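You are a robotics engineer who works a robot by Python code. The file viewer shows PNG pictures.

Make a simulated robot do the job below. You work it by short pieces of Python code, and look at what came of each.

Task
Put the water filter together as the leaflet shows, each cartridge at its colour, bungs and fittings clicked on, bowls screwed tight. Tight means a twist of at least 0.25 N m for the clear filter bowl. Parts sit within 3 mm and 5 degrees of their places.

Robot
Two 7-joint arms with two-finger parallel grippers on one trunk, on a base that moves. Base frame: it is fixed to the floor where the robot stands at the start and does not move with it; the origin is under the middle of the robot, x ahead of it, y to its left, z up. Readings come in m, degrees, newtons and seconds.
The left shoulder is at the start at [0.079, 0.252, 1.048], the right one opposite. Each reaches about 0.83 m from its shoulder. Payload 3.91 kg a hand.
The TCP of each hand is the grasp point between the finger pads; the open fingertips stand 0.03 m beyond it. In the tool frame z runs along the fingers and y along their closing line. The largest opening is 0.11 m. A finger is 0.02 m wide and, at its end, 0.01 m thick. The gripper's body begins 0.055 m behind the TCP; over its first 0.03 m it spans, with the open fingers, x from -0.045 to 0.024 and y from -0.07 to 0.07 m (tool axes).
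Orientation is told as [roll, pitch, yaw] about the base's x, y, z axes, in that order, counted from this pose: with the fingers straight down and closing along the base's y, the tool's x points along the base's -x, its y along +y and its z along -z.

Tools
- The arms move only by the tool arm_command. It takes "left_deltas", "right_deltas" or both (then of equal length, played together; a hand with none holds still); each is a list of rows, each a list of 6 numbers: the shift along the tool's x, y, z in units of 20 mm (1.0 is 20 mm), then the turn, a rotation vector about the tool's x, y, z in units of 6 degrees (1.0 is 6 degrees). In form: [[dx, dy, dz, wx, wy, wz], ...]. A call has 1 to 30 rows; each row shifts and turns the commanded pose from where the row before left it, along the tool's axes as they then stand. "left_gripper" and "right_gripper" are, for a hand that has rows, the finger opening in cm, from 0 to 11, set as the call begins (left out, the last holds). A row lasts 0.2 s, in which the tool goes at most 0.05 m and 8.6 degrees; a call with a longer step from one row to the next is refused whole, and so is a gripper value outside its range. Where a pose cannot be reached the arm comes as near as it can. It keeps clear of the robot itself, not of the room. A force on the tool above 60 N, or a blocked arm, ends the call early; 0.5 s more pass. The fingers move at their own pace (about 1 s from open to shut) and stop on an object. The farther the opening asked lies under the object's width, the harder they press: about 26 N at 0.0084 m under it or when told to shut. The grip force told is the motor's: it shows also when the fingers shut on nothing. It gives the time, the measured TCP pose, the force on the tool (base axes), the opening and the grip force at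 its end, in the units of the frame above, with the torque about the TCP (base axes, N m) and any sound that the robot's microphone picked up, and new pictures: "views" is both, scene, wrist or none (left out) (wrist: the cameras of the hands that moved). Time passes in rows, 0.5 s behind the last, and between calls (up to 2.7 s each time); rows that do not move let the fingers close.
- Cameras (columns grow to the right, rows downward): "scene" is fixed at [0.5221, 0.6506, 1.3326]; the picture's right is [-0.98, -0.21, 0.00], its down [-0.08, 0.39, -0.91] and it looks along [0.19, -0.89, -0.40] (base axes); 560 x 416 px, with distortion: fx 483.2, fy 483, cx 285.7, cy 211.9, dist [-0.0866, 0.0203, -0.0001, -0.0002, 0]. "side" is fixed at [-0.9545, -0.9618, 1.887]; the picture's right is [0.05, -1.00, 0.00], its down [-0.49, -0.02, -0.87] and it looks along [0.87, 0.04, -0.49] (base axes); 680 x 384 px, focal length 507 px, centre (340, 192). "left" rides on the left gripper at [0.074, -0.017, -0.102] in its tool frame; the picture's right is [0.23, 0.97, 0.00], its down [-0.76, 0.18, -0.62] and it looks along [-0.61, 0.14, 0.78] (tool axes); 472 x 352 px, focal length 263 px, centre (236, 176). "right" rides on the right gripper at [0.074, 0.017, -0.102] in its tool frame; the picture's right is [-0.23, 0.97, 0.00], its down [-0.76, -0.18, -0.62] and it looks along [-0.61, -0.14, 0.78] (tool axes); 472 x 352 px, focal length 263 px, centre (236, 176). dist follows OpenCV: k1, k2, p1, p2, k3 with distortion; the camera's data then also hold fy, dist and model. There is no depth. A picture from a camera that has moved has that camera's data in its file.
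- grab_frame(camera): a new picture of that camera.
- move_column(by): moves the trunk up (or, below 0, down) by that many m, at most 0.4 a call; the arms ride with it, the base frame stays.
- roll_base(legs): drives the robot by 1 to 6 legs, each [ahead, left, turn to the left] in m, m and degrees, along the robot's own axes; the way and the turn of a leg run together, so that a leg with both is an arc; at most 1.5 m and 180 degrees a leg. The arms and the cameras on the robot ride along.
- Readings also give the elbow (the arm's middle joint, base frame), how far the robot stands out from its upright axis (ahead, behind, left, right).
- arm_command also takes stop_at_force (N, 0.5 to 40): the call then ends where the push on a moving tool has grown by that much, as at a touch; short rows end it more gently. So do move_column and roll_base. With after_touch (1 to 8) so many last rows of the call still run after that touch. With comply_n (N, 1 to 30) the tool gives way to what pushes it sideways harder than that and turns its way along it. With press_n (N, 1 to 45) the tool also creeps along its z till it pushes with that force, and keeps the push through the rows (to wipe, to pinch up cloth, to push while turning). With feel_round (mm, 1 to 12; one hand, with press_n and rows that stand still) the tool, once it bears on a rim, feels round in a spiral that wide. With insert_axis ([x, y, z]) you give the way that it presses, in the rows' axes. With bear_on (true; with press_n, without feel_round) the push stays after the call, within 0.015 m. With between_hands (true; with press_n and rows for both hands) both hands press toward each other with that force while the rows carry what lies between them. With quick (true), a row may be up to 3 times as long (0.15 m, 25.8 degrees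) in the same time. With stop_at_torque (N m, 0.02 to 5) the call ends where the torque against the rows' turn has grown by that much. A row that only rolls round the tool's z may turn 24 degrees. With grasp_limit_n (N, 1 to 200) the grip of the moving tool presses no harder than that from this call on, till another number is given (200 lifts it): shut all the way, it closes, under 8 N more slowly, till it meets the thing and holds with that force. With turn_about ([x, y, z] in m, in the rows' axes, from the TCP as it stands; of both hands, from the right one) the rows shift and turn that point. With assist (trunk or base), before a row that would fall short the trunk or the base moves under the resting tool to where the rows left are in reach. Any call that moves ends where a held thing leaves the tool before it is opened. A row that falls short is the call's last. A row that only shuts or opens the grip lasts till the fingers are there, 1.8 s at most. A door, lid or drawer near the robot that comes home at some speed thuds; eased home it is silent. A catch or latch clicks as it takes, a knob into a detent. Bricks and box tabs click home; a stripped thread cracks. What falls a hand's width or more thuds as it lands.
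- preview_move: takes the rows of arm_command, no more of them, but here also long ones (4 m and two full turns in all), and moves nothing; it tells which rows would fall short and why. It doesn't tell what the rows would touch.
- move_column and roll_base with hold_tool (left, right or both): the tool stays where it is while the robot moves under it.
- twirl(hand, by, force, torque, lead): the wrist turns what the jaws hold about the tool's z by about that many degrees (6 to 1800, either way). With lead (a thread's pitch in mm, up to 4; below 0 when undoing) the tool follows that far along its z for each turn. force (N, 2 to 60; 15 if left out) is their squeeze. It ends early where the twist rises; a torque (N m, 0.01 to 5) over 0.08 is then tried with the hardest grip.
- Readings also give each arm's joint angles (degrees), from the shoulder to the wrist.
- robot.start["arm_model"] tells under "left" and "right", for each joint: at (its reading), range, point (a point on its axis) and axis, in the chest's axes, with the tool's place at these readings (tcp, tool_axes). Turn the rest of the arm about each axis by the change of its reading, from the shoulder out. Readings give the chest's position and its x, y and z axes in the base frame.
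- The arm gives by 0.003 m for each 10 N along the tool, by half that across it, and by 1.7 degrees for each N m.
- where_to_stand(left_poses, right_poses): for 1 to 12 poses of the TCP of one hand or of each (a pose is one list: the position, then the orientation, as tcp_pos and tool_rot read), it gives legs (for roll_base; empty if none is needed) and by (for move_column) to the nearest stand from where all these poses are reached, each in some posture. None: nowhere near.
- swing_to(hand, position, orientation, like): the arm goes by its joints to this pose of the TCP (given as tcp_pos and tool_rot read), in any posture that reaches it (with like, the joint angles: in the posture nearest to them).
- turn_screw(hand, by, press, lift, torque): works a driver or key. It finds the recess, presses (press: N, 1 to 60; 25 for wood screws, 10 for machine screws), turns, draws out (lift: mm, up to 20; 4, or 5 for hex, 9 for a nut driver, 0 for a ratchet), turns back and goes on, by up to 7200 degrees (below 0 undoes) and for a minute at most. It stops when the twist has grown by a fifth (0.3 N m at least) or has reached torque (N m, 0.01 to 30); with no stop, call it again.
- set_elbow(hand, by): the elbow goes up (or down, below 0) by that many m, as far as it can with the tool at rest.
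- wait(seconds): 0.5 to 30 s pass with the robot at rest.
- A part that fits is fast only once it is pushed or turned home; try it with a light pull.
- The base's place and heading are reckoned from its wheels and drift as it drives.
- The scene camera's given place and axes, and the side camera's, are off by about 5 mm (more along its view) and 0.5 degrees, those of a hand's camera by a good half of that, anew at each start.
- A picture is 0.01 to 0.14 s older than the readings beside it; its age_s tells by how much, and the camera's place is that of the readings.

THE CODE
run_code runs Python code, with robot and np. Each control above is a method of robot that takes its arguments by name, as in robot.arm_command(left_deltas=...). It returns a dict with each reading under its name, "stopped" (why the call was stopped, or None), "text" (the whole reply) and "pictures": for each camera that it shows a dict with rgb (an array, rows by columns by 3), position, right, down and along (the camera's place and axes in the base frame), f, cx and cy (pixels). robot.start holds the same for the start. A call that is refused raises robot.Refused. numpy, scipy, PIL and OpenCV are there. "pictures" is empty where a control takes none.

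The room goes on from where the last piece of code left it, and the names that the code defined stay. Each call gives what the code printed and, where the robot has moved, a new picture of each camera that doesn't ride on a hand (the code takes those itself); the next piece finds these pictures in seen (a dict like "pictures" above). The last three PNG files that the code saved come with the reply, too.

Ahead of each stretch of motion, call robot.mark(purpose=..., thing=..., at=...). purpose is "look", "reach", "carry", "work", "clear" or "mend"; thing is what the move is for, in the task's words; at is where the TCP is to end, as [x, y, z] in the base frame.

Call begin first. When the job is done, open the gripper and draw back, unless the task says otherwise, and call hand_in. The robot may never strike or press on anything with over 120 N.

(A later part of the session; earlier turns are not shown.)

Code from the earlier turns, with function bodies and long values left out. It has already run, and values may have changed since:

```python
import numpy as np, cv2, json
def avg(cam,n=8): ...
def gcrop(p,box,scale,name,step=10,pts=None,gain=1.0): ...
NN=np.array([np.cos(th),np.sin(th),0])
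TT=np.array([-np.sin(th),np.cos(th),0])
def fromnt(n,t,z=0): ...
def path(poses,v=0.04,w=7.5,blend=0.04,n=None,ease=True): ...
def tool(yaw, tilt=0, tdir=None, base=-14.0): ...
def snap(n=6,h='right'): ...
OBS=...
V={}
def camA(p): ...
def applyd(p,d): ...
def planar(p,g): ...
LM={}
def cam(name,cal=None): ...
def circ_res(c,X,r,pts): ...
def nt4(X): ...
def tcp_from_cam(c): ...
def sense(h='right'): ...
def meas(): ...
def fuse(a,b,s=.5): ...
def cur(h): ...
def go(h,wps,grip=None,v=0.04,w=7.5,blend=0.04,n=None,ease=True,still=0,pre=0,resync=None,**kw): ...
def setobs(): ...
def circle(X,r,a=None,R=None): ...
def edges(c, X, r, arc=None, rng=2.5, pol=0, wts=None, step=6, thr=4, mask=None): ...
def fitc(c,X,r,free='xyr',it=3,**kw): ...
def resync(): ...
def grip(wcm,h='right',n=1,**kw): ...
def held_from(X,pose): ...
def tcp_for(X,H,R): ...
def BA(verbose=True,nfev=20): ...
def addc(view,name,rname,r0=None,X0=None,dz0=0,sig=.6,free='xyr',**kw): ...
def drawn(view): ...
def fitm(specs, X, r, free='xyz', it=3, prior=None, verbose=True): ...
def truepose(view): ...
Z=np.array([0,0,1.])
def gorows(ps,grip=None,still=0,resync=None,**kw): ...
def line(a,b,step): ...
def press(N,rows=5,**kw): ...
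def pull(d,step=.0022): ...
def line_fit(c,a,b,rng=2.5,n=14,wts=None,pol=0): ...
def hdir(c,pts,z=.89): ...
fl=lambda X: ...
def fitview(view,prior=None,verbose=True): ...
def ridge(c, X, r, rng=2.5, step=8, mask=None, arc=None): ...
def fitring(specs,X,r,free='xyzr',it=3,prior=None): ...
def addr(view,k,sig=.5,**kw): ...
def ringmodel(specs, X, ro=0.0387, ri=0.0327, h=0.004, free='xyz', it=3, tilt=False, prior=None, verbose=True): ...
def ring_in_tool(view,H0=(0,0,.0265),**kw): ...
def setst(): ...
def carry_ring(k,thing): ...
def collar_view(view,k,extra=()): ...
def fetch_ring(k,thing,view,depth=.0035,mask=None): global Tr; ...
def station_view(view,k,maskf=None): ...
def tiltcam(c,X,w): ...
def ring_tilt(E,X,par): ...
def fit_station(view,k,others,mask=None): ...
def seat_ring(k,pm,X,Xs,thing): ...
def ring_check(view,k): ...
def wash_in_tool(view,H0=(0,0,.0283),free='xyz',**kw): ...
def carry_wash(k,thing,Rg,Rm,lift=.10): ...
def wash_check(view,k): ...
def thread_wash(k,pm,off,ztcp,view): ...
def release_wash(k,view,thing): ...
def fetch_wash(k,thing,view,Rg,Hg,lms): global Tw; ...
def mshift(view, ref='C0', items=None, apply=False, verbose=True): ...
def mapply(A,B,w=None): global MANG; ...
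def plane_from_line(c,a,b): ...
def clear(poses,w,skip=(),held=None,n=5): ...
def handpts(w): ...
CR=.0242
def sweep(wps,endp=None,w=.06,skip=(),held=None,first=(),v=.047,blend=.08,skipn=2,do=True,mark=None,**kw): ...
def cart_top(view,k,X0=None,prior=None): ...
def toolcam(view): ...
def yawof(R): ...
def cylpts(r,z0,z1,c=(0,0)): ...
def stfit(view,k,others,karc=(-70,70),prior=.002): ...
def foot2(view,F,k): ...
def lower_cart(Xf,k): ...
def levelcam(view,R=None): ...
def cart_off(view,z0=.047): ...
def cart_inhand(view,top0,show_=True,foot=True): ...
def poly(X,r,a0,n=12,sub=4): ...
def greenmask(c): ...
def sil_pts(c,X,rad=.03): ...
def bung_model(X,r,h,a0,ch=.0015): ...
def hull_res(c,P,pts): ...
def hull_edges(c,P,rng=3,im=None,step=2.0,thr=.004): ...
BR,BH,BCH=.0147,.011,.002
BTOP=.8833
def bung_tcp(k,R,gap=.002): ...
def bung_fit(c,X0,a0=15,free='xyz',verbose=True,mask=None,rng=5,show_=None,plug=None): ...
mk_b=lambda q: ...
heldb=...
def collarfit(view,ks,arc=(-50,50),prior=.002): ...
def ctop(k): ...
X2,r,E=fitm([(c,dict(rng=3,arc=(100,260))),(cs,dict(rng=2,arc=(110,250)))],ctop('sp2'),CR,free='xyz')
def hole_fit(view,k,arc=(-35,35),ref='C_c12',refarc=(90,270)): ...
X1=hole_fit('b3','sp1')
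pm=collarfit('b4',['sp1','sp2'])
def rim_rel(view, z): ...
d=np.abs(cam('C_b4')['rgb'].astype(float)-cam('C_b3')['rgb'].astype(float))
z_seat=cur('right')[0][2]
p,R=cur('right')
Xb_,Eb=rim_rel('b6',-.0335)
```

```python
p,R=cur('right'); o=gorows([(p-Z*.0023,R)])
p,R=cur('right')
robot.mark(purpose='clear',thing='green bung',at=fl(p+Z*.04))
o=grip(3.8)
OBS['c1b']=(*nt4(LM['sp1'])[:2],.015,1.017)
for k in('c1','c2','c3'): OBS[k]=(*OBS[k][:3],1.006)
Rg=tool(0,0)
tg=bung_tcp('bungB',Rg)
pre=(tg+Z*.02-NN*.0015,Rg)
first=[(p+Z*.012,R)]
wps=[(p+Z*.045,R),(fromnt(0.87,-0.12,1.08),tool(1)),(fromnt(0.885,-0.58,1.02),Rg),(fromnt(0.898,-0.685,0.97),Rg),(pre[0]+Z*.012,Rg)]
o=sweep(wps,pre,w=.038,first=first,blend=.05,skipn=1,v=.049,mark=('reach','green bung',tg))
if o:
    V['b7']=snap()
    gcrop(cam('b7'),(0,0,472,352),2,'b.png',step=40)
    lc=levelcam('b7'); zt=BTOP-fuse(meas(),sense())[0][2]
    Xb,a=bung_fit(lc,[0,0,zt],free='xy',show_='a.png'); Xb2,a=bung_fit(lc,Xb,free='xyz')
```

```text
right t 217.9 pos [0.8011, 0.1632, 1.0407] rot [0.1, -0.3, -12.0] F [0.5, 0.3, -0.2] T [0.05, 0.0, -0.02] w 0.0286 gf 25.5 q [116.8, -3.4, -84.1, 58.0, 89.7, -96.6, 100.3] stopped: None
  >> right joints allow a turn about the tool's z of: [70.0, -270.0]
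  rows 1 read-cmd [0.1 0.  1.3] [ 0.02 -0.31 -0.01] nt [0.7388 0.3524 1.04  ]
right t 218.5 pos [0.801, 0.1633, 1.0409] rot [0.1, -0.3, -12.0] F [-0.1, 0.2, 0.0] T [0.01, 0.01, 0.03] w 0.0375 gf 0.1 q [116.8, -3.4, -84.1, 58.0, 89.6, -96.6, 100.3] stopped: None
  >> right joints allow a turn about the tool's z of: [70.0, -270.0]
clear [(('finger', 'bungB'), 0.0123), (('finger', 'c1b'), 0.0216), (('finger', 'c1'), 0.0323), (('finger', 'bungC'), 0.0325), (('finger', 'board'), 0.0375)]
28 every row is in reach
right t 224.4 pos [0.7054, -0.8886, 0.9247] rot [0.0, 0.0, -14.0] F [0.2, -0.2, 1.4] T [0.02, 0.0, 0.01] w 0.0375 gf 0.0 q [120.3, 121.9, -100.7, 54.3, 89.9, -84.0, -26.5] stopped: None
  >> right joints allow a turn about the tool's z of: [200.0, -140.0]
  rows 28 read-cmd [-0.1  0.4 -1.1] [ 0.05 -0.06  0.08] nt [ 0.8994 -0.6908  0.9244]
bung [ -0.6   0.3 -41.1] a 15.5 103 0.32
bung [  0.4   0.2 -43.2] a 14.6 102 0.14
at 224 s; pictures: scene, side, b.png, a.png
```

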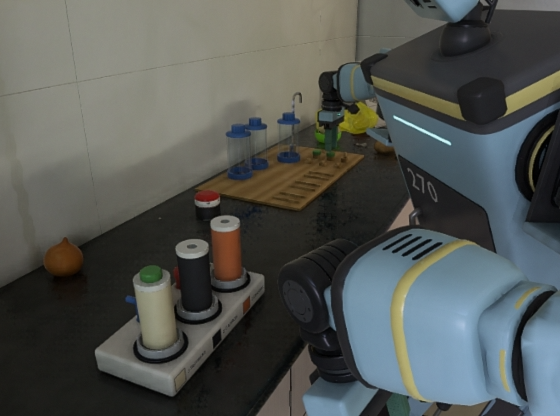

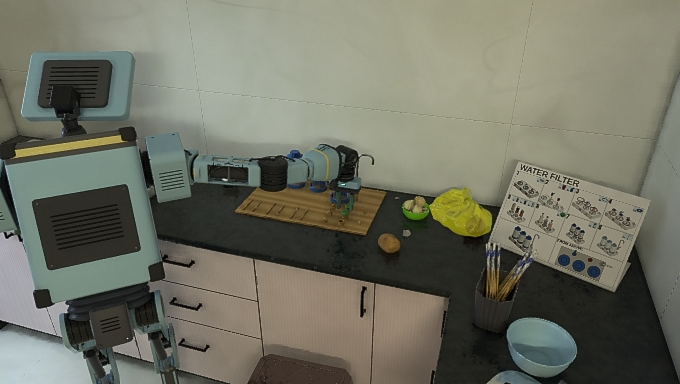

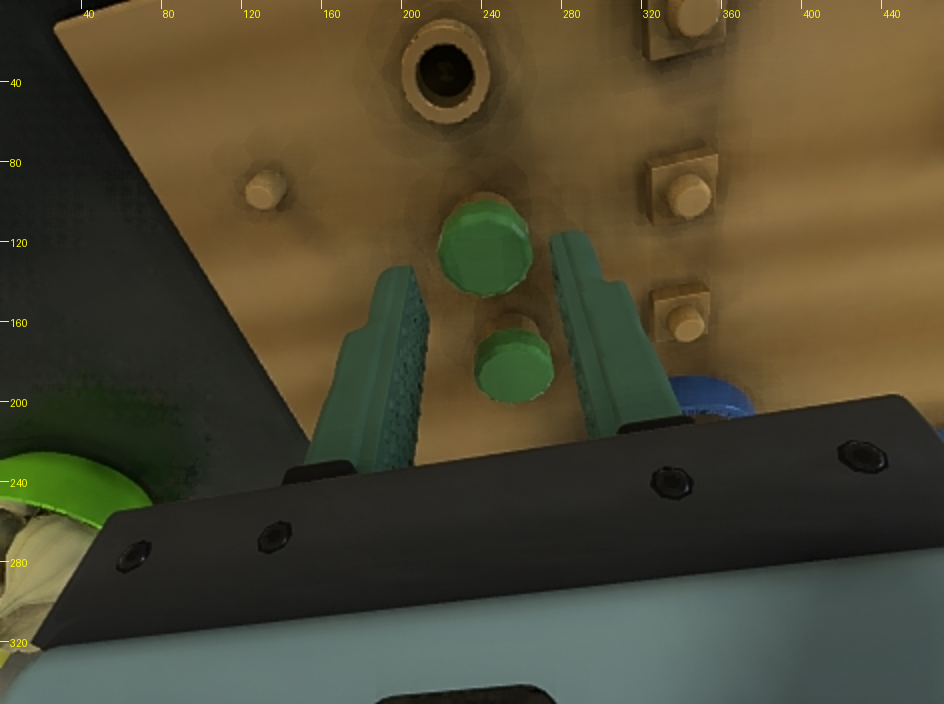

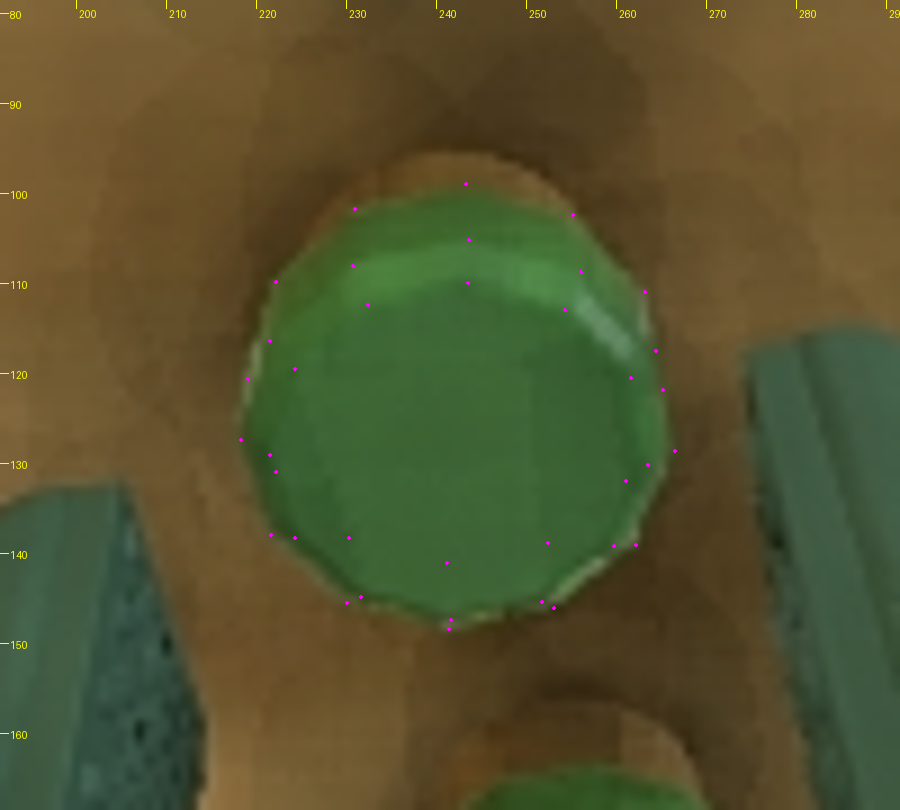

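```python
p,R=cur('right')
d=fromnt(-.0002,.0002,-.0197)
o=gorows(path([(p,R),(p+d,R)],v=.009)); o=grip(0)
V['b8']=snap(); lc=levelcam('b8')
Xb,a=bung_fit(lc,[0,0,-.0222],free='xy',mask=mk_b,show_='c.png')
Hbg=Rg.T@Xb
if abs(o['right_grip_width']-.0286)<.001 and np.hypot(*Xb[:2])<.003:
    OBS.pop('bungB',None); CT=1.0055
    R1=tool(2,0)
    T=LM['sp2'].copy(); T[2]=CT+BH+.018
    endp=(tcp_for(T,Hbg,R1)-NN*.0012-TT*.0003,R1); print(nt4(endp[0]))
    p0=cur('right')
    first=[(p0[0]+Z*.007,Rg),(p0[0]+Z*.02,Rg)]
    wps=[(fromnt(0.898,-0.685,0.97),Rg),(fromnt(0.885,-0.56,1.03),Rg),(fromnt(0.87,-0.12,1.08),tool(1)),(fromnt(0.765,0.20,1.09),R1),(endp[0]+Z*.012,R1)]
    o=sweep(wps,endp,w=.0286,held=heldb,first=first,blend=.07,v=.049,mark=('carry','green bung',endp[0]-Z*.018))
    if o:
        V['b9']=snap(); V['C_b9']=avg('scene',10)
        gcrop(cam('b9'),(0,0,472,352),2,'a.png',step=40)
        gcrop(cam('C_b9'),(150,190,240,280),10,'b.png',step=20,gain=1.4)
```

```text
right t 225.6 pos [0.7055, -0.8887, 0.9047] rot [0.0, 0.0, -13.9] F [0.1, -1.0, -0.6] T [-0.01, -0.01, -0.03] w 0.0375 gf 0.0 q [122.8, 121.4, -104.7, 52.9, 90.2, -81.8, -27.3] stopped: None
  >> right joints allow a turn about the tool's z of: [200.0, -140.0]
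  rows 4 read-cmd [ 0.  -0.2 -0.5] [ 0.11 -0.06  0.13] nt [ 0.8993 -0.6912  0.9053]
right t 226.2 pos [0.7055, -0.8883, 0.9048] rot [0.1, 0.0, -13.9] F [0.5, 0.2, 0.1] T [0.02, -0.03, -0.04] w 0.0287 gf 26.0 q [122.8, 121.5, -104.7, 53.0, 90.2, -81.8, -27.3] stopped: None
  >> right joints allow a turn about the tool's z of: [200.0, -140.0]
bung [  1.1   0.  -22.2] a 15.5 57 0.19
[0.7447 0.2548 1.0567]
clear [(('held', 'c2'), 0.0025), (('finger', 'c2'), 0.0197), (('held', 'c3'), 0.0329), (('held', 'bungC'), 0.0384), (('body', 'bowlC'), 0.0419)]
26 every row is in reach
right t 232.0 pos [0.7819, 0.0671, 1.0548] rot [0.0, -0.3, -12.0] F [0.1, -0.1, 0.6] T [0.0, 0.05, 0.04] w 0.0287 gf 26.0 q [117.4, 14.9, -82.8, 88.1, 93.5, -98.4, 112.6] stopped: None
  >> right joints allow a turn about the tool's z of: [60.0, -280.0]
  rows 26 read-cmd [-1.3 -0.3 -1.2] [-0.07 -0.26 -0.01] nt [0.7434 0.2546 1.0555]
at 232 s; pictures: scene, side, c.png, a.png, b.png
```

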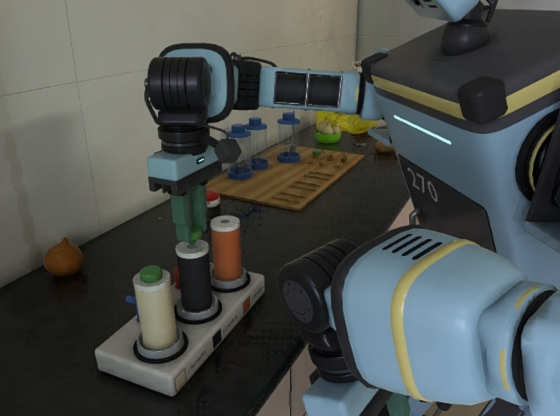

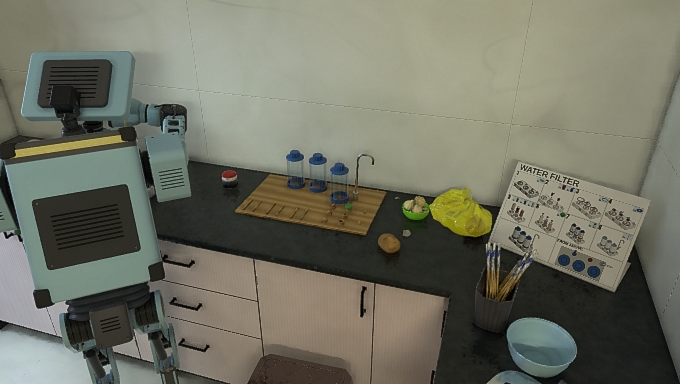

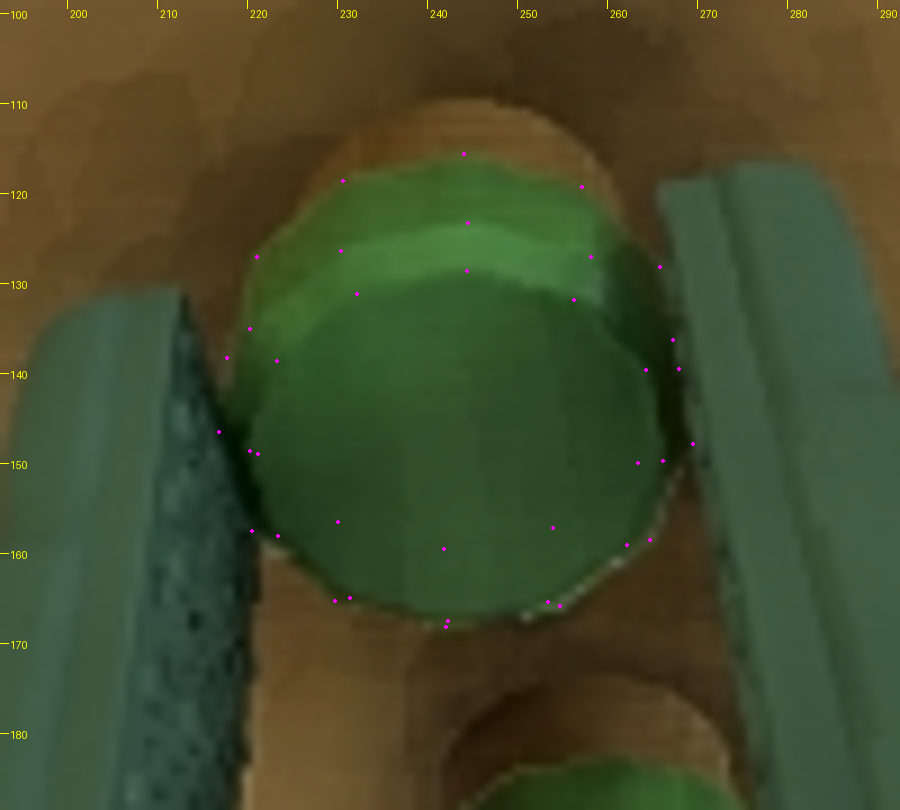

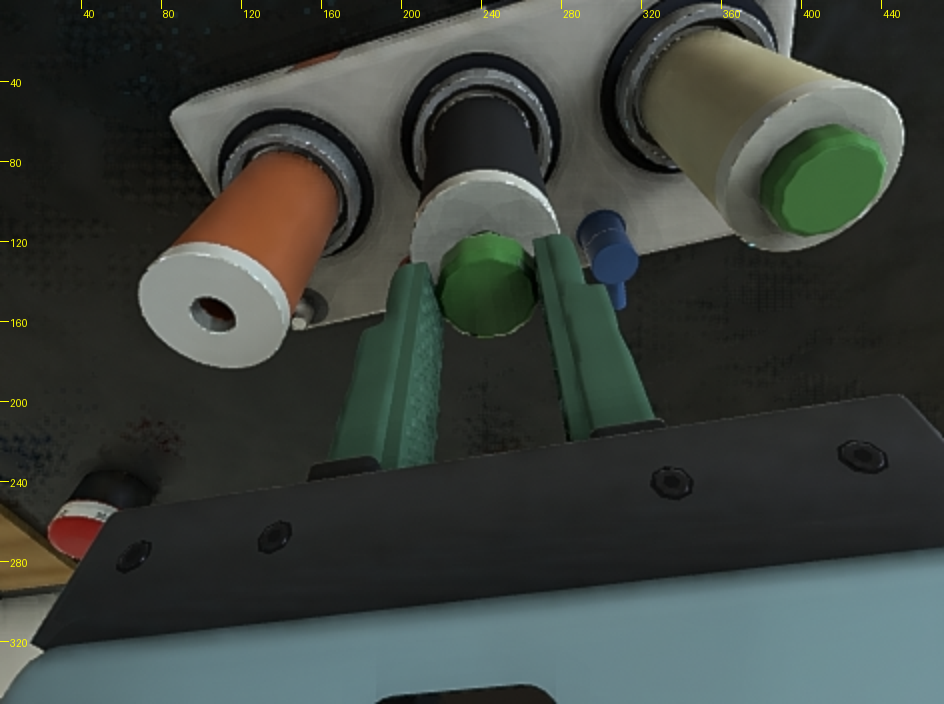

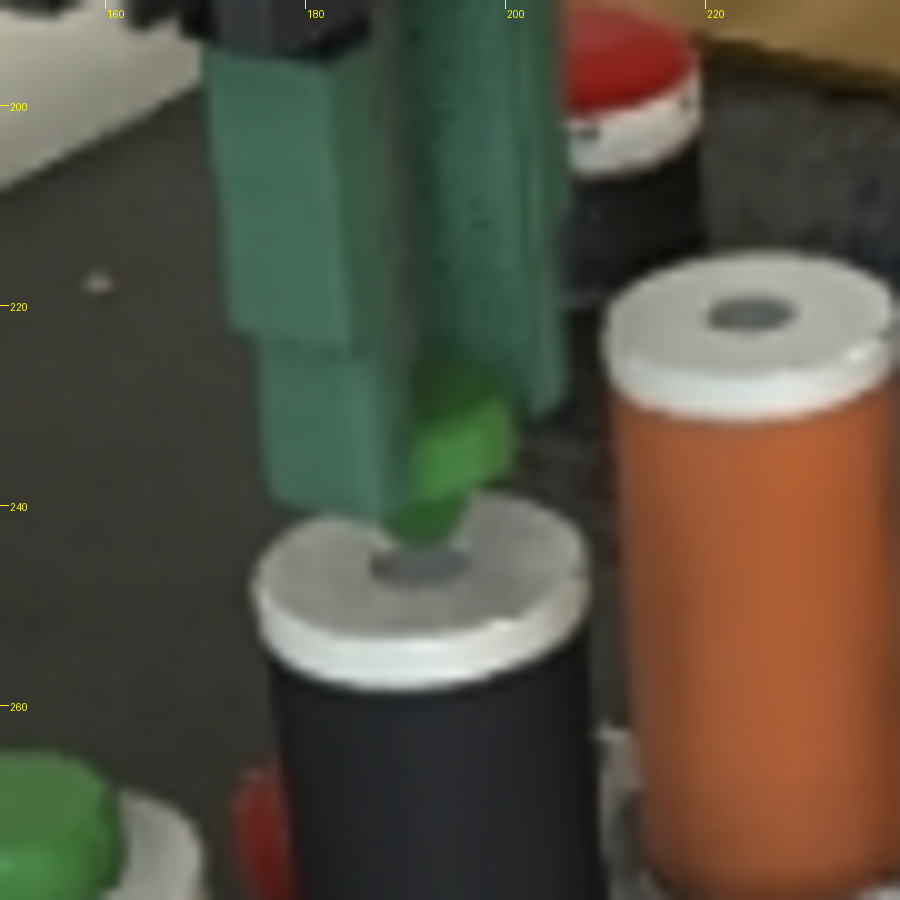

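```python
pm=collarfit('b9',['sp1','sp2','sp3'])
B=pm[0]+pm[1]@Hbg; e=B-X2; print('vs earlier top',(nt4(e)*1000).round(1))
c=cam('b9')
Xc,r,E=fitm([(c,dict(rng=3,arc=(-70,70),pol=-1))],X2-Z*.006,CR,free='xy')
Xc0,r,E=fitm([(cam('b3'),dict(rng=3,arc=(-70,70),pol=-1))],X2-Z*.006,CR,free='xy')
X3,r,E=fitm([(c,dict(rng=3,arc=(100,260))),(cam('C_b9'),dict(rng=2,arc=(110,250)))],ctop('sp3'),CR,free='xyz')
e=B-(X2+(Xc-Xc0)*.5); e[2]=0; print((nt4(e)*1000).round(1))
def lower_bung(e):
    p,R=cur('right')
    a=(p-(e@NN)*NN-(e@TT)*TT*.9-Z*.002,R); b=(a[0]-Z*.018,R)
    return gorows([a]+line(a,b,.003),stop_at_force=3)
if np.linalg.norm(e)<.003:
    z0=meas()[0][2]; o=lower_bung(e); print('went',(z0-meas()[0][2])*1000)
    V['b10']=snap(); V['C_b10']=avg('scene',10)
    gcrop(cam('b10'),(190,70,300,180),8,'a.png')
    gcrop(cam('C_b10'),(160,215,225,275),14,'b.png',gain=1.5)
    pm=collarfit('b10',['sp1','sp2','sp3']); B=pm[0]+pm[1]@Hbg
    Xc,r,E=fitm([(cam('b10'),dict(rng=3,arc=(-70,70),pol=-1))],X2-Z*.006,CR,free='xy')
    print('now',(nt4(B-(X2+Xc-Xc0))*1000).round(1))
```

```text
b9 sp1 coli|dcol [0.741  0.352  0.9073] r 0.02835 rms 0.27 16 / 16
b9 sp2 coli|dcol [0.747  0.2549 0.9073] r 0.02835 rms 0.15 17 / 17
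b9 sp3 coli|dcol [0.753  0.1572 0.9073] r 0.02835 rms 0.12 17 / 17
b9 true tcp [0.7446 0.2552 1.0566] [  0.    -0.25 -12.03] d [ 0.3  0.4 -0.2 -0.1  0.4  0.6] rms 0.43
b9 sp1 coli|dcol [0.741  0.3524 0.9073] r 0.02835 rms 0.27 16 / 16
b9 sp2 coli|dcol [0.7471 0.2553 0.9073] r 0.02835 rms 0.15 17 / 17
b9 sp3 coli|dcol [0.753  0.1577 0.9073] r 0.02835 rms 0.12 17 / 17
b9 true tcp [0.7446 0.2552 1.0566] [  0.    -0.25 -12.03] d [ 0.3  0.4 -0.2 -0.1  0.4  0.6] rms 0.43
vs earlier top [-0.8 -0.2 28.5]
  fit [0.7465 0.2551 0.9999] r 0.0242 [(24, 0.08)]
  fit [0.7461 0.2562 0.9999] r 0.0242 [(24, 0.1)]
  fit [0.753  0.1573 1.0056] r 0.0242 [(27, 0.04), (24, 0.08)]
[-1.   0.3  0. ]
right t 233.6 pos [0.7845, 0.0664, 1.047] rot [-0.1, -0.3, -12.0] F [-0.2, -0.5, -0.7] T [0.04, 0.0, 0.04] w 0.0287 gf 25.9 q [117.5, 15.3, -84.1, 88.6, 93.6, -97.1, 112.5] stopped: stopped in row 5 (right hand): the force on the tool changed by as much as was asked; the commanded pose now lies on the row's line, as far along as the tool got
  >> right joints allow a turn about the tool's z of: [60.0, -280.0]
  >> stopped in row 5 (right hand): the force on the tool changed by as much as was asked; the commanded pose now lies on the row's line, as far along as the tool got
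  rows 7 read-cmd [-0.6 -0.5 10.3] [-0.05 -0.29 -0.04] nt [0.7451 0.2541 1.047 ]
went 7.800000000000029
b10 sp1 coli|dcol [0.7402 0.3525 0.9073] r 0.02835 rms 0.23 16 / 16
b10 sp2 coli|dcol [0.7461 0.2556 0.9073] r 0.02835 rms 0.1 17 / 17
b10 sp3 coli|dcol [0.752  0.1582 0.9073] r 0.02835 rms 0.09 17 / 17
b10 true tcp [0.7458 0.2538 1.0475] [  0.11  -0.33 -12.05] d [-0.   0.9  0.  -0.8  0.4 -0.4] rms 0.36
b10 sp1 coli|dcol [0.7411 0.3524 0.9073] r 0.02835 rms 0.24 16 / 16
b10 sp2 coli|dcol [0.747  0.2553 0.9073] r 0.02835 rms 0.09 17 / 17
b10 sp3 coli|dcol [0.753  0.1577 0.9073] r 0.02835 rms 0.09 17 / 17
b10 true tcp [0.7458 0.2538 1.0475] [  0.11  -0.33 -12.05] d [-0.   0.9  0.1 -0.8  0.4 -0.4] rms 0.36
  fit [0.7469 0.254  0.9999] r 0.0242 [(24, 0.08)]
now [-0.4  0.5 19.4]
at 234 s; pictures: scene, side, a.png, b.png
```

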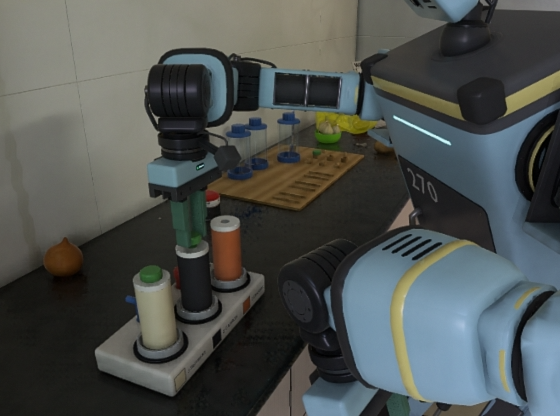

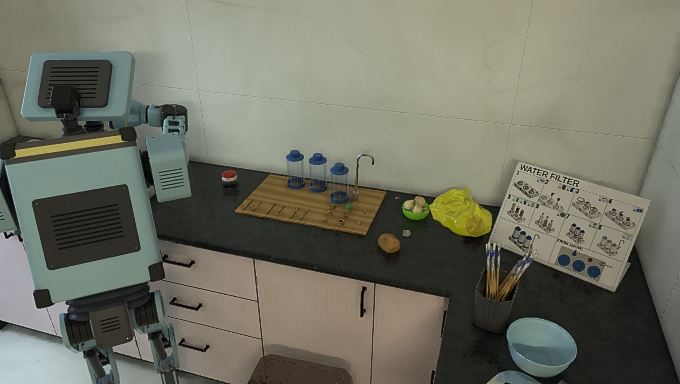

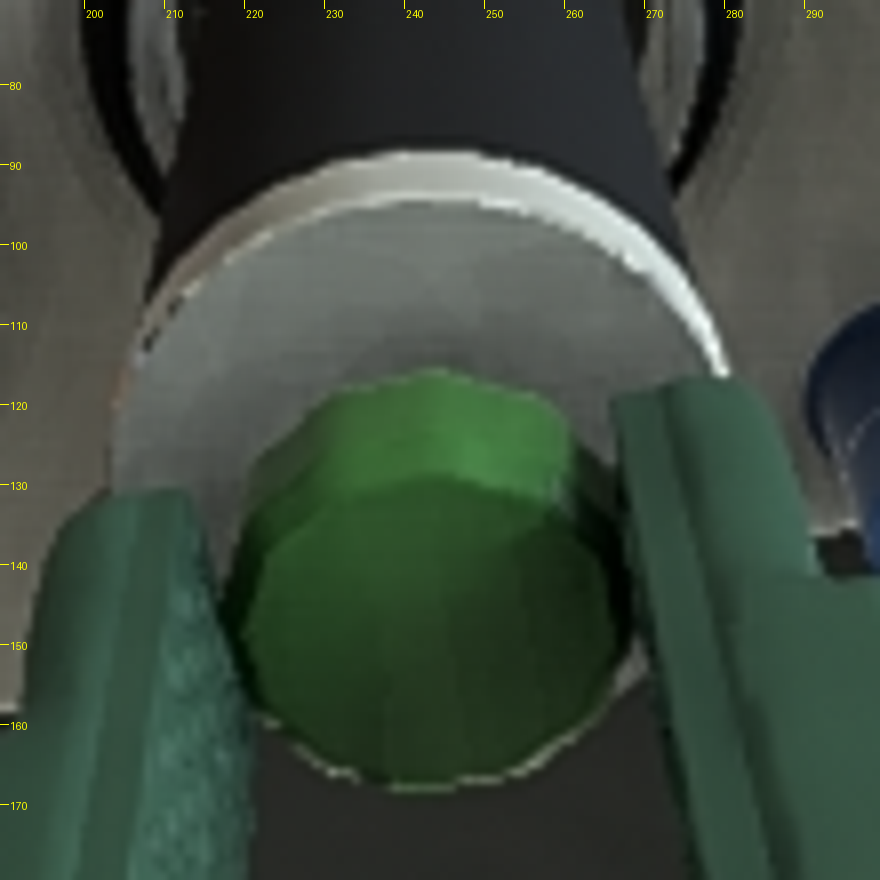

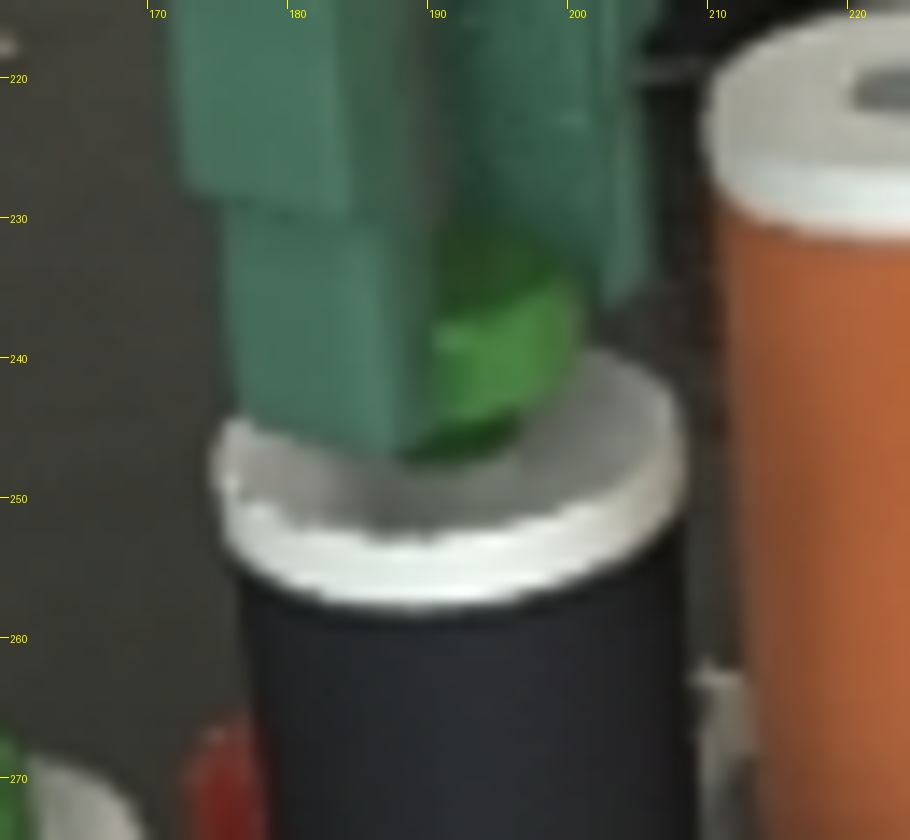

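```python
robot.mark(purpose='work',thing='green bung',at=fl(cur('right')[0]-Z*.0085))
o=press(18,rows=7)
V['b11']=snap()
if 'snap' in o['text']:
    z_seat=cur('right')[0][2]
    p,R=cur('right'); o=gorows(line((p,R),(p+Z*.0108,R),.004),still=1,resync=True)
    V['b12']=snap(); V['C_b12']=avg('scene',10)
    print('risen',(cur('right')[0][2]-z_seat)*1000)
    for v in('b11','b12'):
        X,r,E=fitm([(levelcam(v),dict(rng=3,arc=(-60,60),pol=-1))],np.array([0,0,-.0393]),CR,free='xy',verbose=False); print(v,(nt4(X)*1000).round(1))
    gcrop(cam('b12'),(190,70,300,180),8,'a.png')
    gcrop(cam('C_b12'),(160,215,225,275),14,'b.png',gain=1.5)
```

```text
right t 235.2 pos [0.7829, 0.0675, 1.0375] rot [0.3, -0.2, -11.9] F [-0.8, 0.5, 17.8] T [-0.06, 0.05, -0.02] w 0.0287 gf 26.7 q [116.4, 15.5, -84.4, 89.0, 92.5, -96.3, 112.5] stopped: None
  >> right joints allow a turn about the tool's z of: [60.0, -280.0]
  >> heard: snap
  rows 7 read-cmd [-1.8  0.8 -9.1] [ 0.31 -0.28  0.07] nt [0.7433 0.2549 1.0379]
right t 236.2 pos [0.7832, 0.0658, 1.0408] rot [0.0, -0.3, -12.0] F [0.0, 1.2, -2.2] T [0.04, -0.01, 0.0] w 0.0287 gf 25.9 q [116.6, 15.4, -84.1, 89.0, 92.8, -96.8, 112.7] stopped: None
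  >> right joints allow a turn about the tool's z of: [60.0, -280.0]
  rows 4 read-cmd [ 0.4 -1.6 -7.7] [ 0.   -0.28 -0.02] nt [0.7436 0.2533 1.0409]
risen 3.064035672676768
b11 [  0.7   0.2 -39.3]
b12 [  0.7   0.1 -39.3]
at 236 s; pictures: scene, side, a.png, b.png
```

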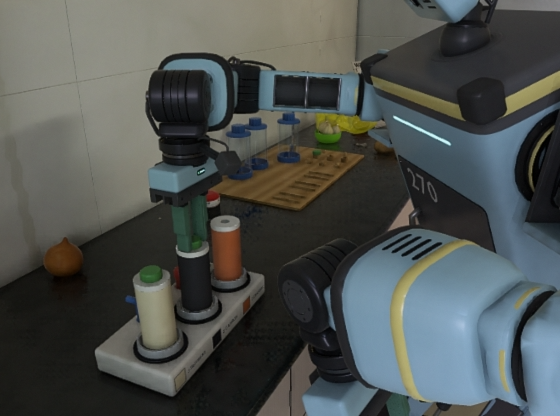

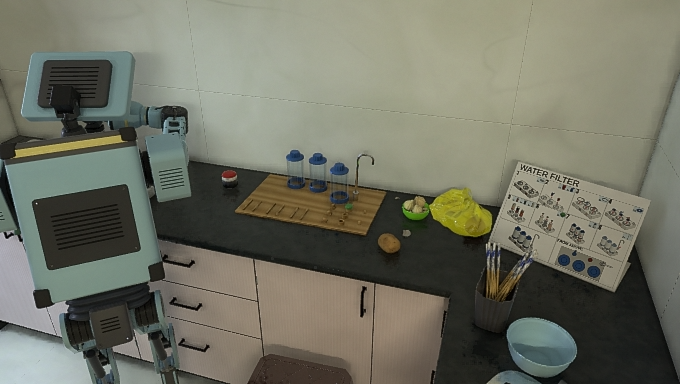

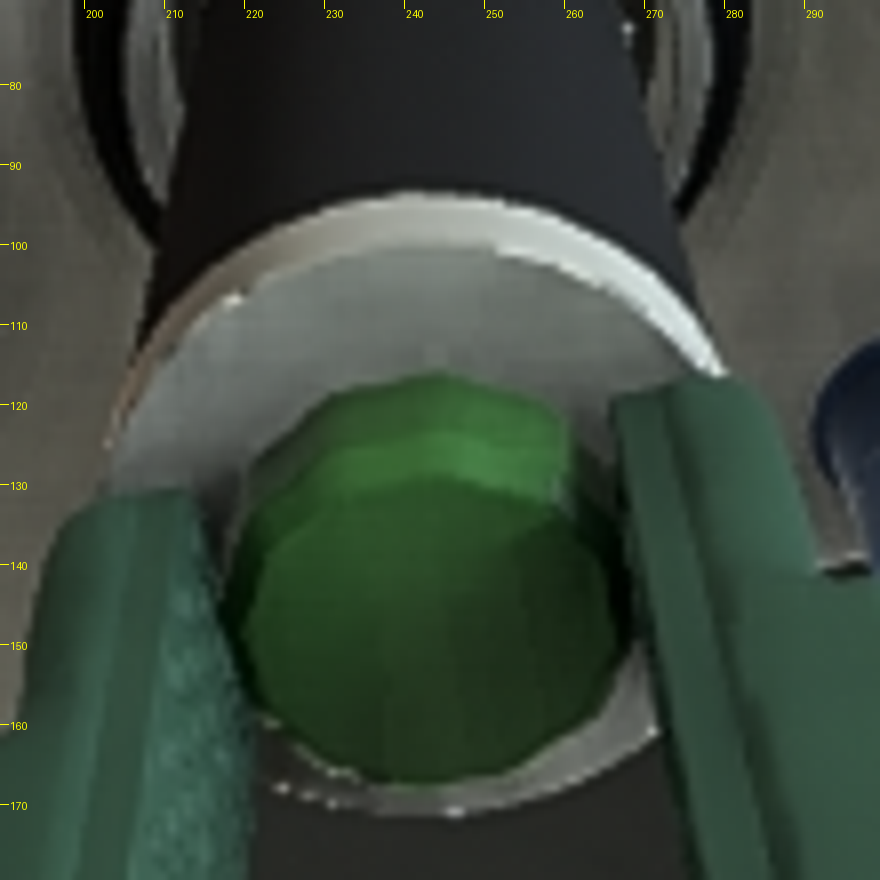

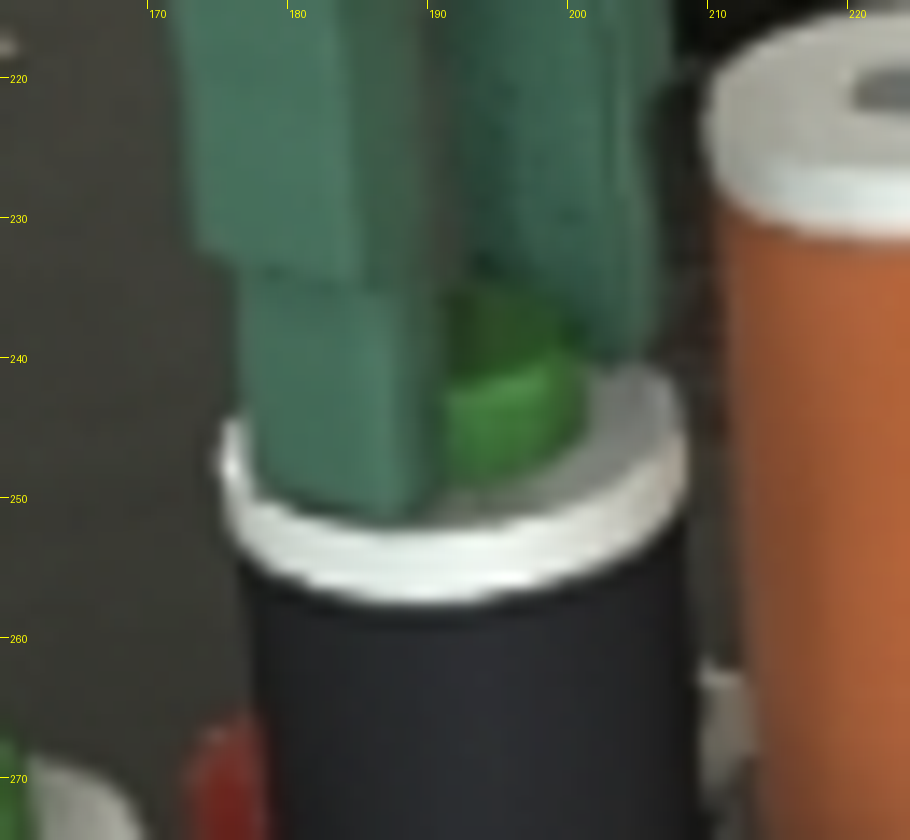

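```python
p,R=cur('right'); o=gorows([(p-Z*.003+NN*.001+TT*.001,R)],resync=True)
p,R=cur('right')
robot.mark(purpose='clear',thing='green bung',at=fl(p+Z*.04))
o=grip(3.8)
OBS['c2b']=(*nt4(LM['sp2'])[:2],.015,1.017)
Rg=tool(30,7)
tg=bung_tcp('bungC',Rg)
pre=(tg+Z*.02-NN*.001,Rg)
first=[(p+Z*.012,R)]
wps=[(p+Z*.045,R),(fromnt(0.87,-0.12,1.08),tool(10,2)),(fromnt(0.90,-0.58,1.02),tool(27,6)),(fromnt(0.935,-0.688,0.97),Rg),(pre[0]+Z*.012,Rg)]
o=sweep(wps,pre,w=.038,first=first,blend=.05,skipn=1,v=.049,mark=('reach','green bung',tg))
if o:
    V['b13']=snap()
    gcrop(cam('b13'),(0,0,472,352),2,'b.png',step=40)
    lc=levelcam('b13'); zt=BTOP-fuse(meas(),sense())[0][2]
    X0=LM['bungC']-pre[0]; X0[2]=zt
    Xb,a=bung_fit(lc,X0,free='xy',show_='a.png'); Xb2,a=bung_fit(lc,Xb,free='xyz'); print('want',(nt4(np.r_[LM['bungC'][:2],BTOP]-tg)*1000).round(1))
```

```text
right t 236.5 pos [0.7837, 0.0667, 1.0383] rot [0.0, -0.2, -12.0] F [-0.2, 0.4, 2.1] T [0.02, 0.02, 0.0] w 0.0287 gf 26.5 q [116.4, 15.3, -84.2, 88.7, 92.6, -96.7, 112.5] stopped: None
  >> right joints allow a turn about the tool's z of: [60.0, -280.0]
  rows 1 read-cmd [0.5 0.4 0.6] [ 0.03 -0.21 -0.03] nt [0.7451 0.2547 1.0385]
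right t 237.1 pos [0.7852, 0.0665, 1.0361] rot [0.0, -0.2, -12.0] F [-0.1, -1.2, 1.7] T [-0.06, 0.04, 0.02] w 0.0377 gf 0.3 q [116.3, 15.3, -84.3, 88.8, 92.5, -96.6, 112.6] stopped: None
  >> right joints allow a turn about the tool's z of: [60.0, -280.0]
clear [(('finger', 'bungC'), 0.0132), (('body', 'bowlC'), 0.0179), (('finger', 'c2b'), 0.0212), (('body', 'tap'), 0.0263), (('wrist', 'tap2'), 0.0269)]
26 every row is in reach
right t 242.7 pos [0.7492, -0.9004, 0.9265] rot [-0.1, -7.2, 16.1] F [0.4, 0.0, -1.0] T [0.04, -0.02, 0.02] w 0.0378 gf 0.0 q [128.5, 114.1, -101.6, 39.5, 90.9, -83.4, -63.8] stopped: None
  >> right joints allow a turn about the tool's z of: [230.0, -100.0]
  rows 26 read-cmd [-0.9  1.  -0.1] [-0.03 -0.18  0.19] nt [ 0.9453 -0.692   0.9263]
bung [  3.9   2.2 -43. ] a 15.9 101 0.2
bung [  4.4   2.5 -43.9] a 16.0 101 0.18
want [  3.3   1.9 -23.2]
at 243 s; pictures: scene, side, b.png, a.png
```

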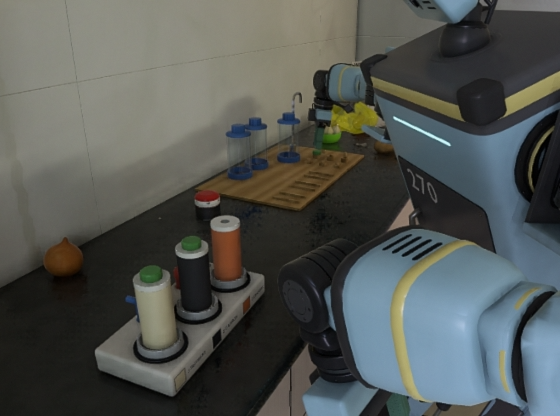

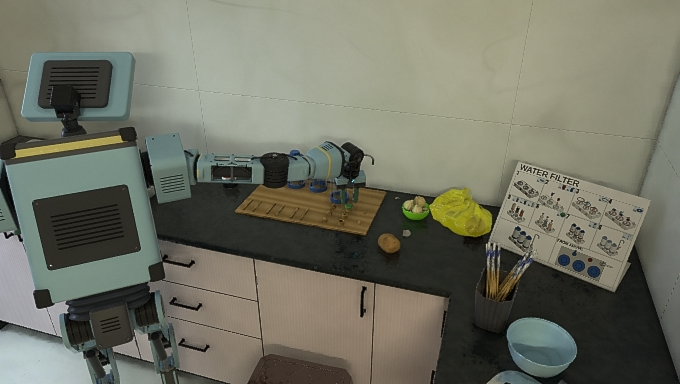

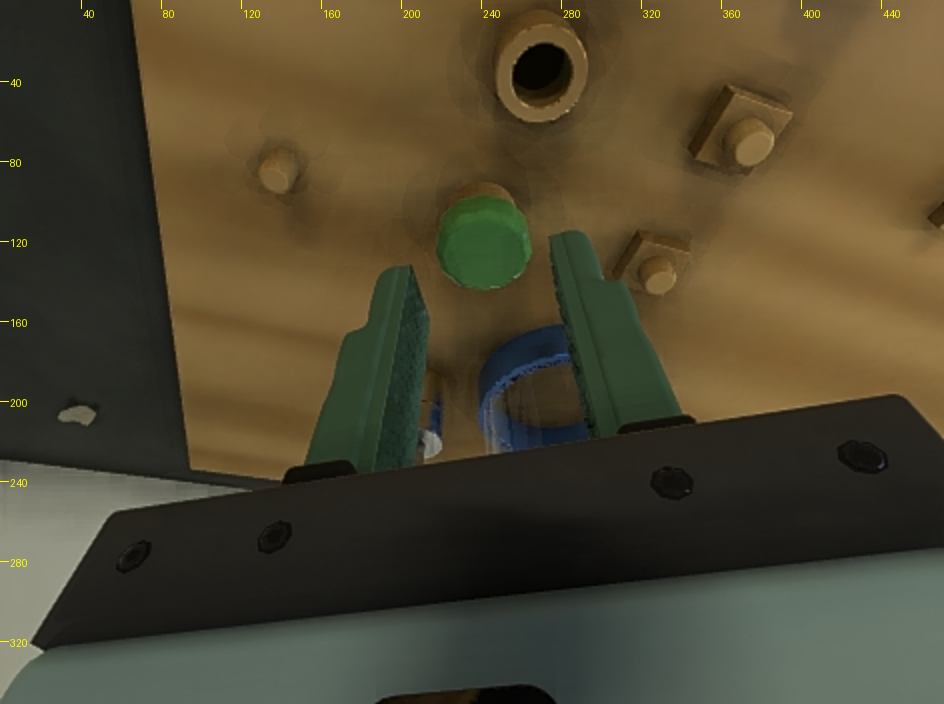

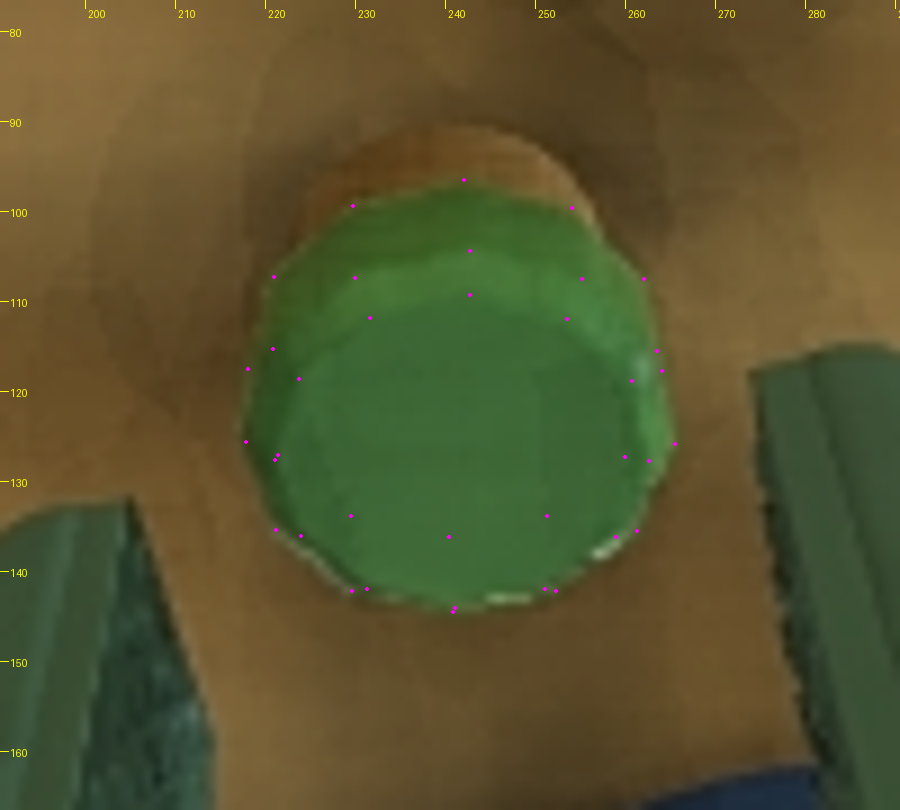

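```python
p,R=cur('right')
d=fromnt(.0002,.0002,-.0198)
o=gorows(path([(p,R),(p+d,R)],v=.009)); o=grip(0)
V['b14']=snap(); lc=levelcam('b14')
zt=BTOP-fuse(meas(),sense())[0][2]; print(zt)
Xb,a=bung_fit(lc,fromnt(.0035,.002,-.0232),free='xy',mask=mk_b,show_='c.png')
Hbg=Rg.T@Xb
if abs(o['right_grip_width']-.0286)<.001 and np.hypot(*Xb[:2])<.007:
    OBS.pop('bungC',None)
    heldb=np.vstack([circle(Xb,BR,np.arange(0,360,30)),circle(Xb-Z*BH,BR,np.arange(0,360,30)),circle(Xb-Z*(BH+.013),.008,np.arange(0,360,30))])@Rg
    R1=tool(5,7)
    T=X3.copy(); T[2]=CT+BH+.018
    endp=(tcp_for(T,Hbg,R1)-NN*.0005-TT*.001,R1); print(nt4(endp[0]))
    p0=cur('right')
    first=[(p0[0]+Z*.007,Rg),(p0[0]+Z*.02,Rg)]
    wps=[(fromnt(0.935,-0.688,0.97),Rg),(fromnt(0.89,-0.56,1.03),tool(27,7)),(fromnt(0.86,-0.12,1.08),tool(12,7)),(fromnt(0.765,0.11,1.09),R1),(endp[0]+Z*.012,R1)]
    o=sweep(wps,endp,w=.0286,held=heldb,first=first,blend=.07,v=.049,mark=('carry','green bung',endp[0]-Z*.018))
    if o:
        V['b15']=snap(); V['C_b15']=avg('scene',10)
        gcrop(cam('b15'),(0,0,472,352),2,'a.png',step=40)
        gcrop(cam('C_b15'),(180,165,270,255),10,'b.png',step=20,gain=1.4)
```

```text
right t 243.8 pos [0.7502, -0.9017, 0.9058] rot [-0.1, -7.2, 16.1] F [0.0, 0.3, 0.0] T [-0.03, -0.01, 0.04] w 0.0378 gf 0.2 q [132.5, 113.3, -107.3, 36.9, 91.8, -81.2, -65.3] stopped: None
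  >> right joints allow a turn about the tool's z of: [230.0, -100.0]
  rows 4 read-cmd [ 0.6 -0.4 -1.3] [-0.02 -0.23  0.16] nt [ 0.947  -0.6932  0.9054]
right t 244.4 pos [0.7501, -0.9016, 0.9059] rot [-0.1, -7.2, 16.1] F [0.5, 0.8, -0.4] T [0.02, -0.01, -0.02] w 0.0285 gf 26.0 q [132.5, 113.3, -107.3, 36.9, 91.8, -81.2, -65.3] stopped: None
  >> right joints allow a turn about the tool's z of: [230.0, -100.0]
-0.02222611076527381
bung [  4.3   2.3 -23.2] a 15.6 57 0.13
[0.7477 0.1561 1.0577]
clear [(('held', 'c3'), 0.0045), (('finger', 'c3'), 0.0197), (('body', 'bowlC'), 0.0307), (('body', 'tap'), 0.0324), (('wrist', 'tap2'), 0.0374)]
25 every row is in reach
right t 249.9 pos [0.7643, -0.0315, 1.0552] rot [0.0, -7.3, -8.9] F [-0.6, -0.2, -0.8] T [0.02, -0.03, -0.01] w 0.0285 gf 25.9 q [119.1, 29.8, -84.3, 113.1, 91.8, -99.5, 118.9] stopped: None
  >> right joints allow a turn about the tool's z of: [50.0, -290.0]
  rows 25 read-cmd [ 2.4 -1.2 -2.1] [-0.   -0.28  0.09] nt [0.7501 0.1548 1.0556]
at 250 s; pictures: scene, side, c.png, a.png, b.png
```

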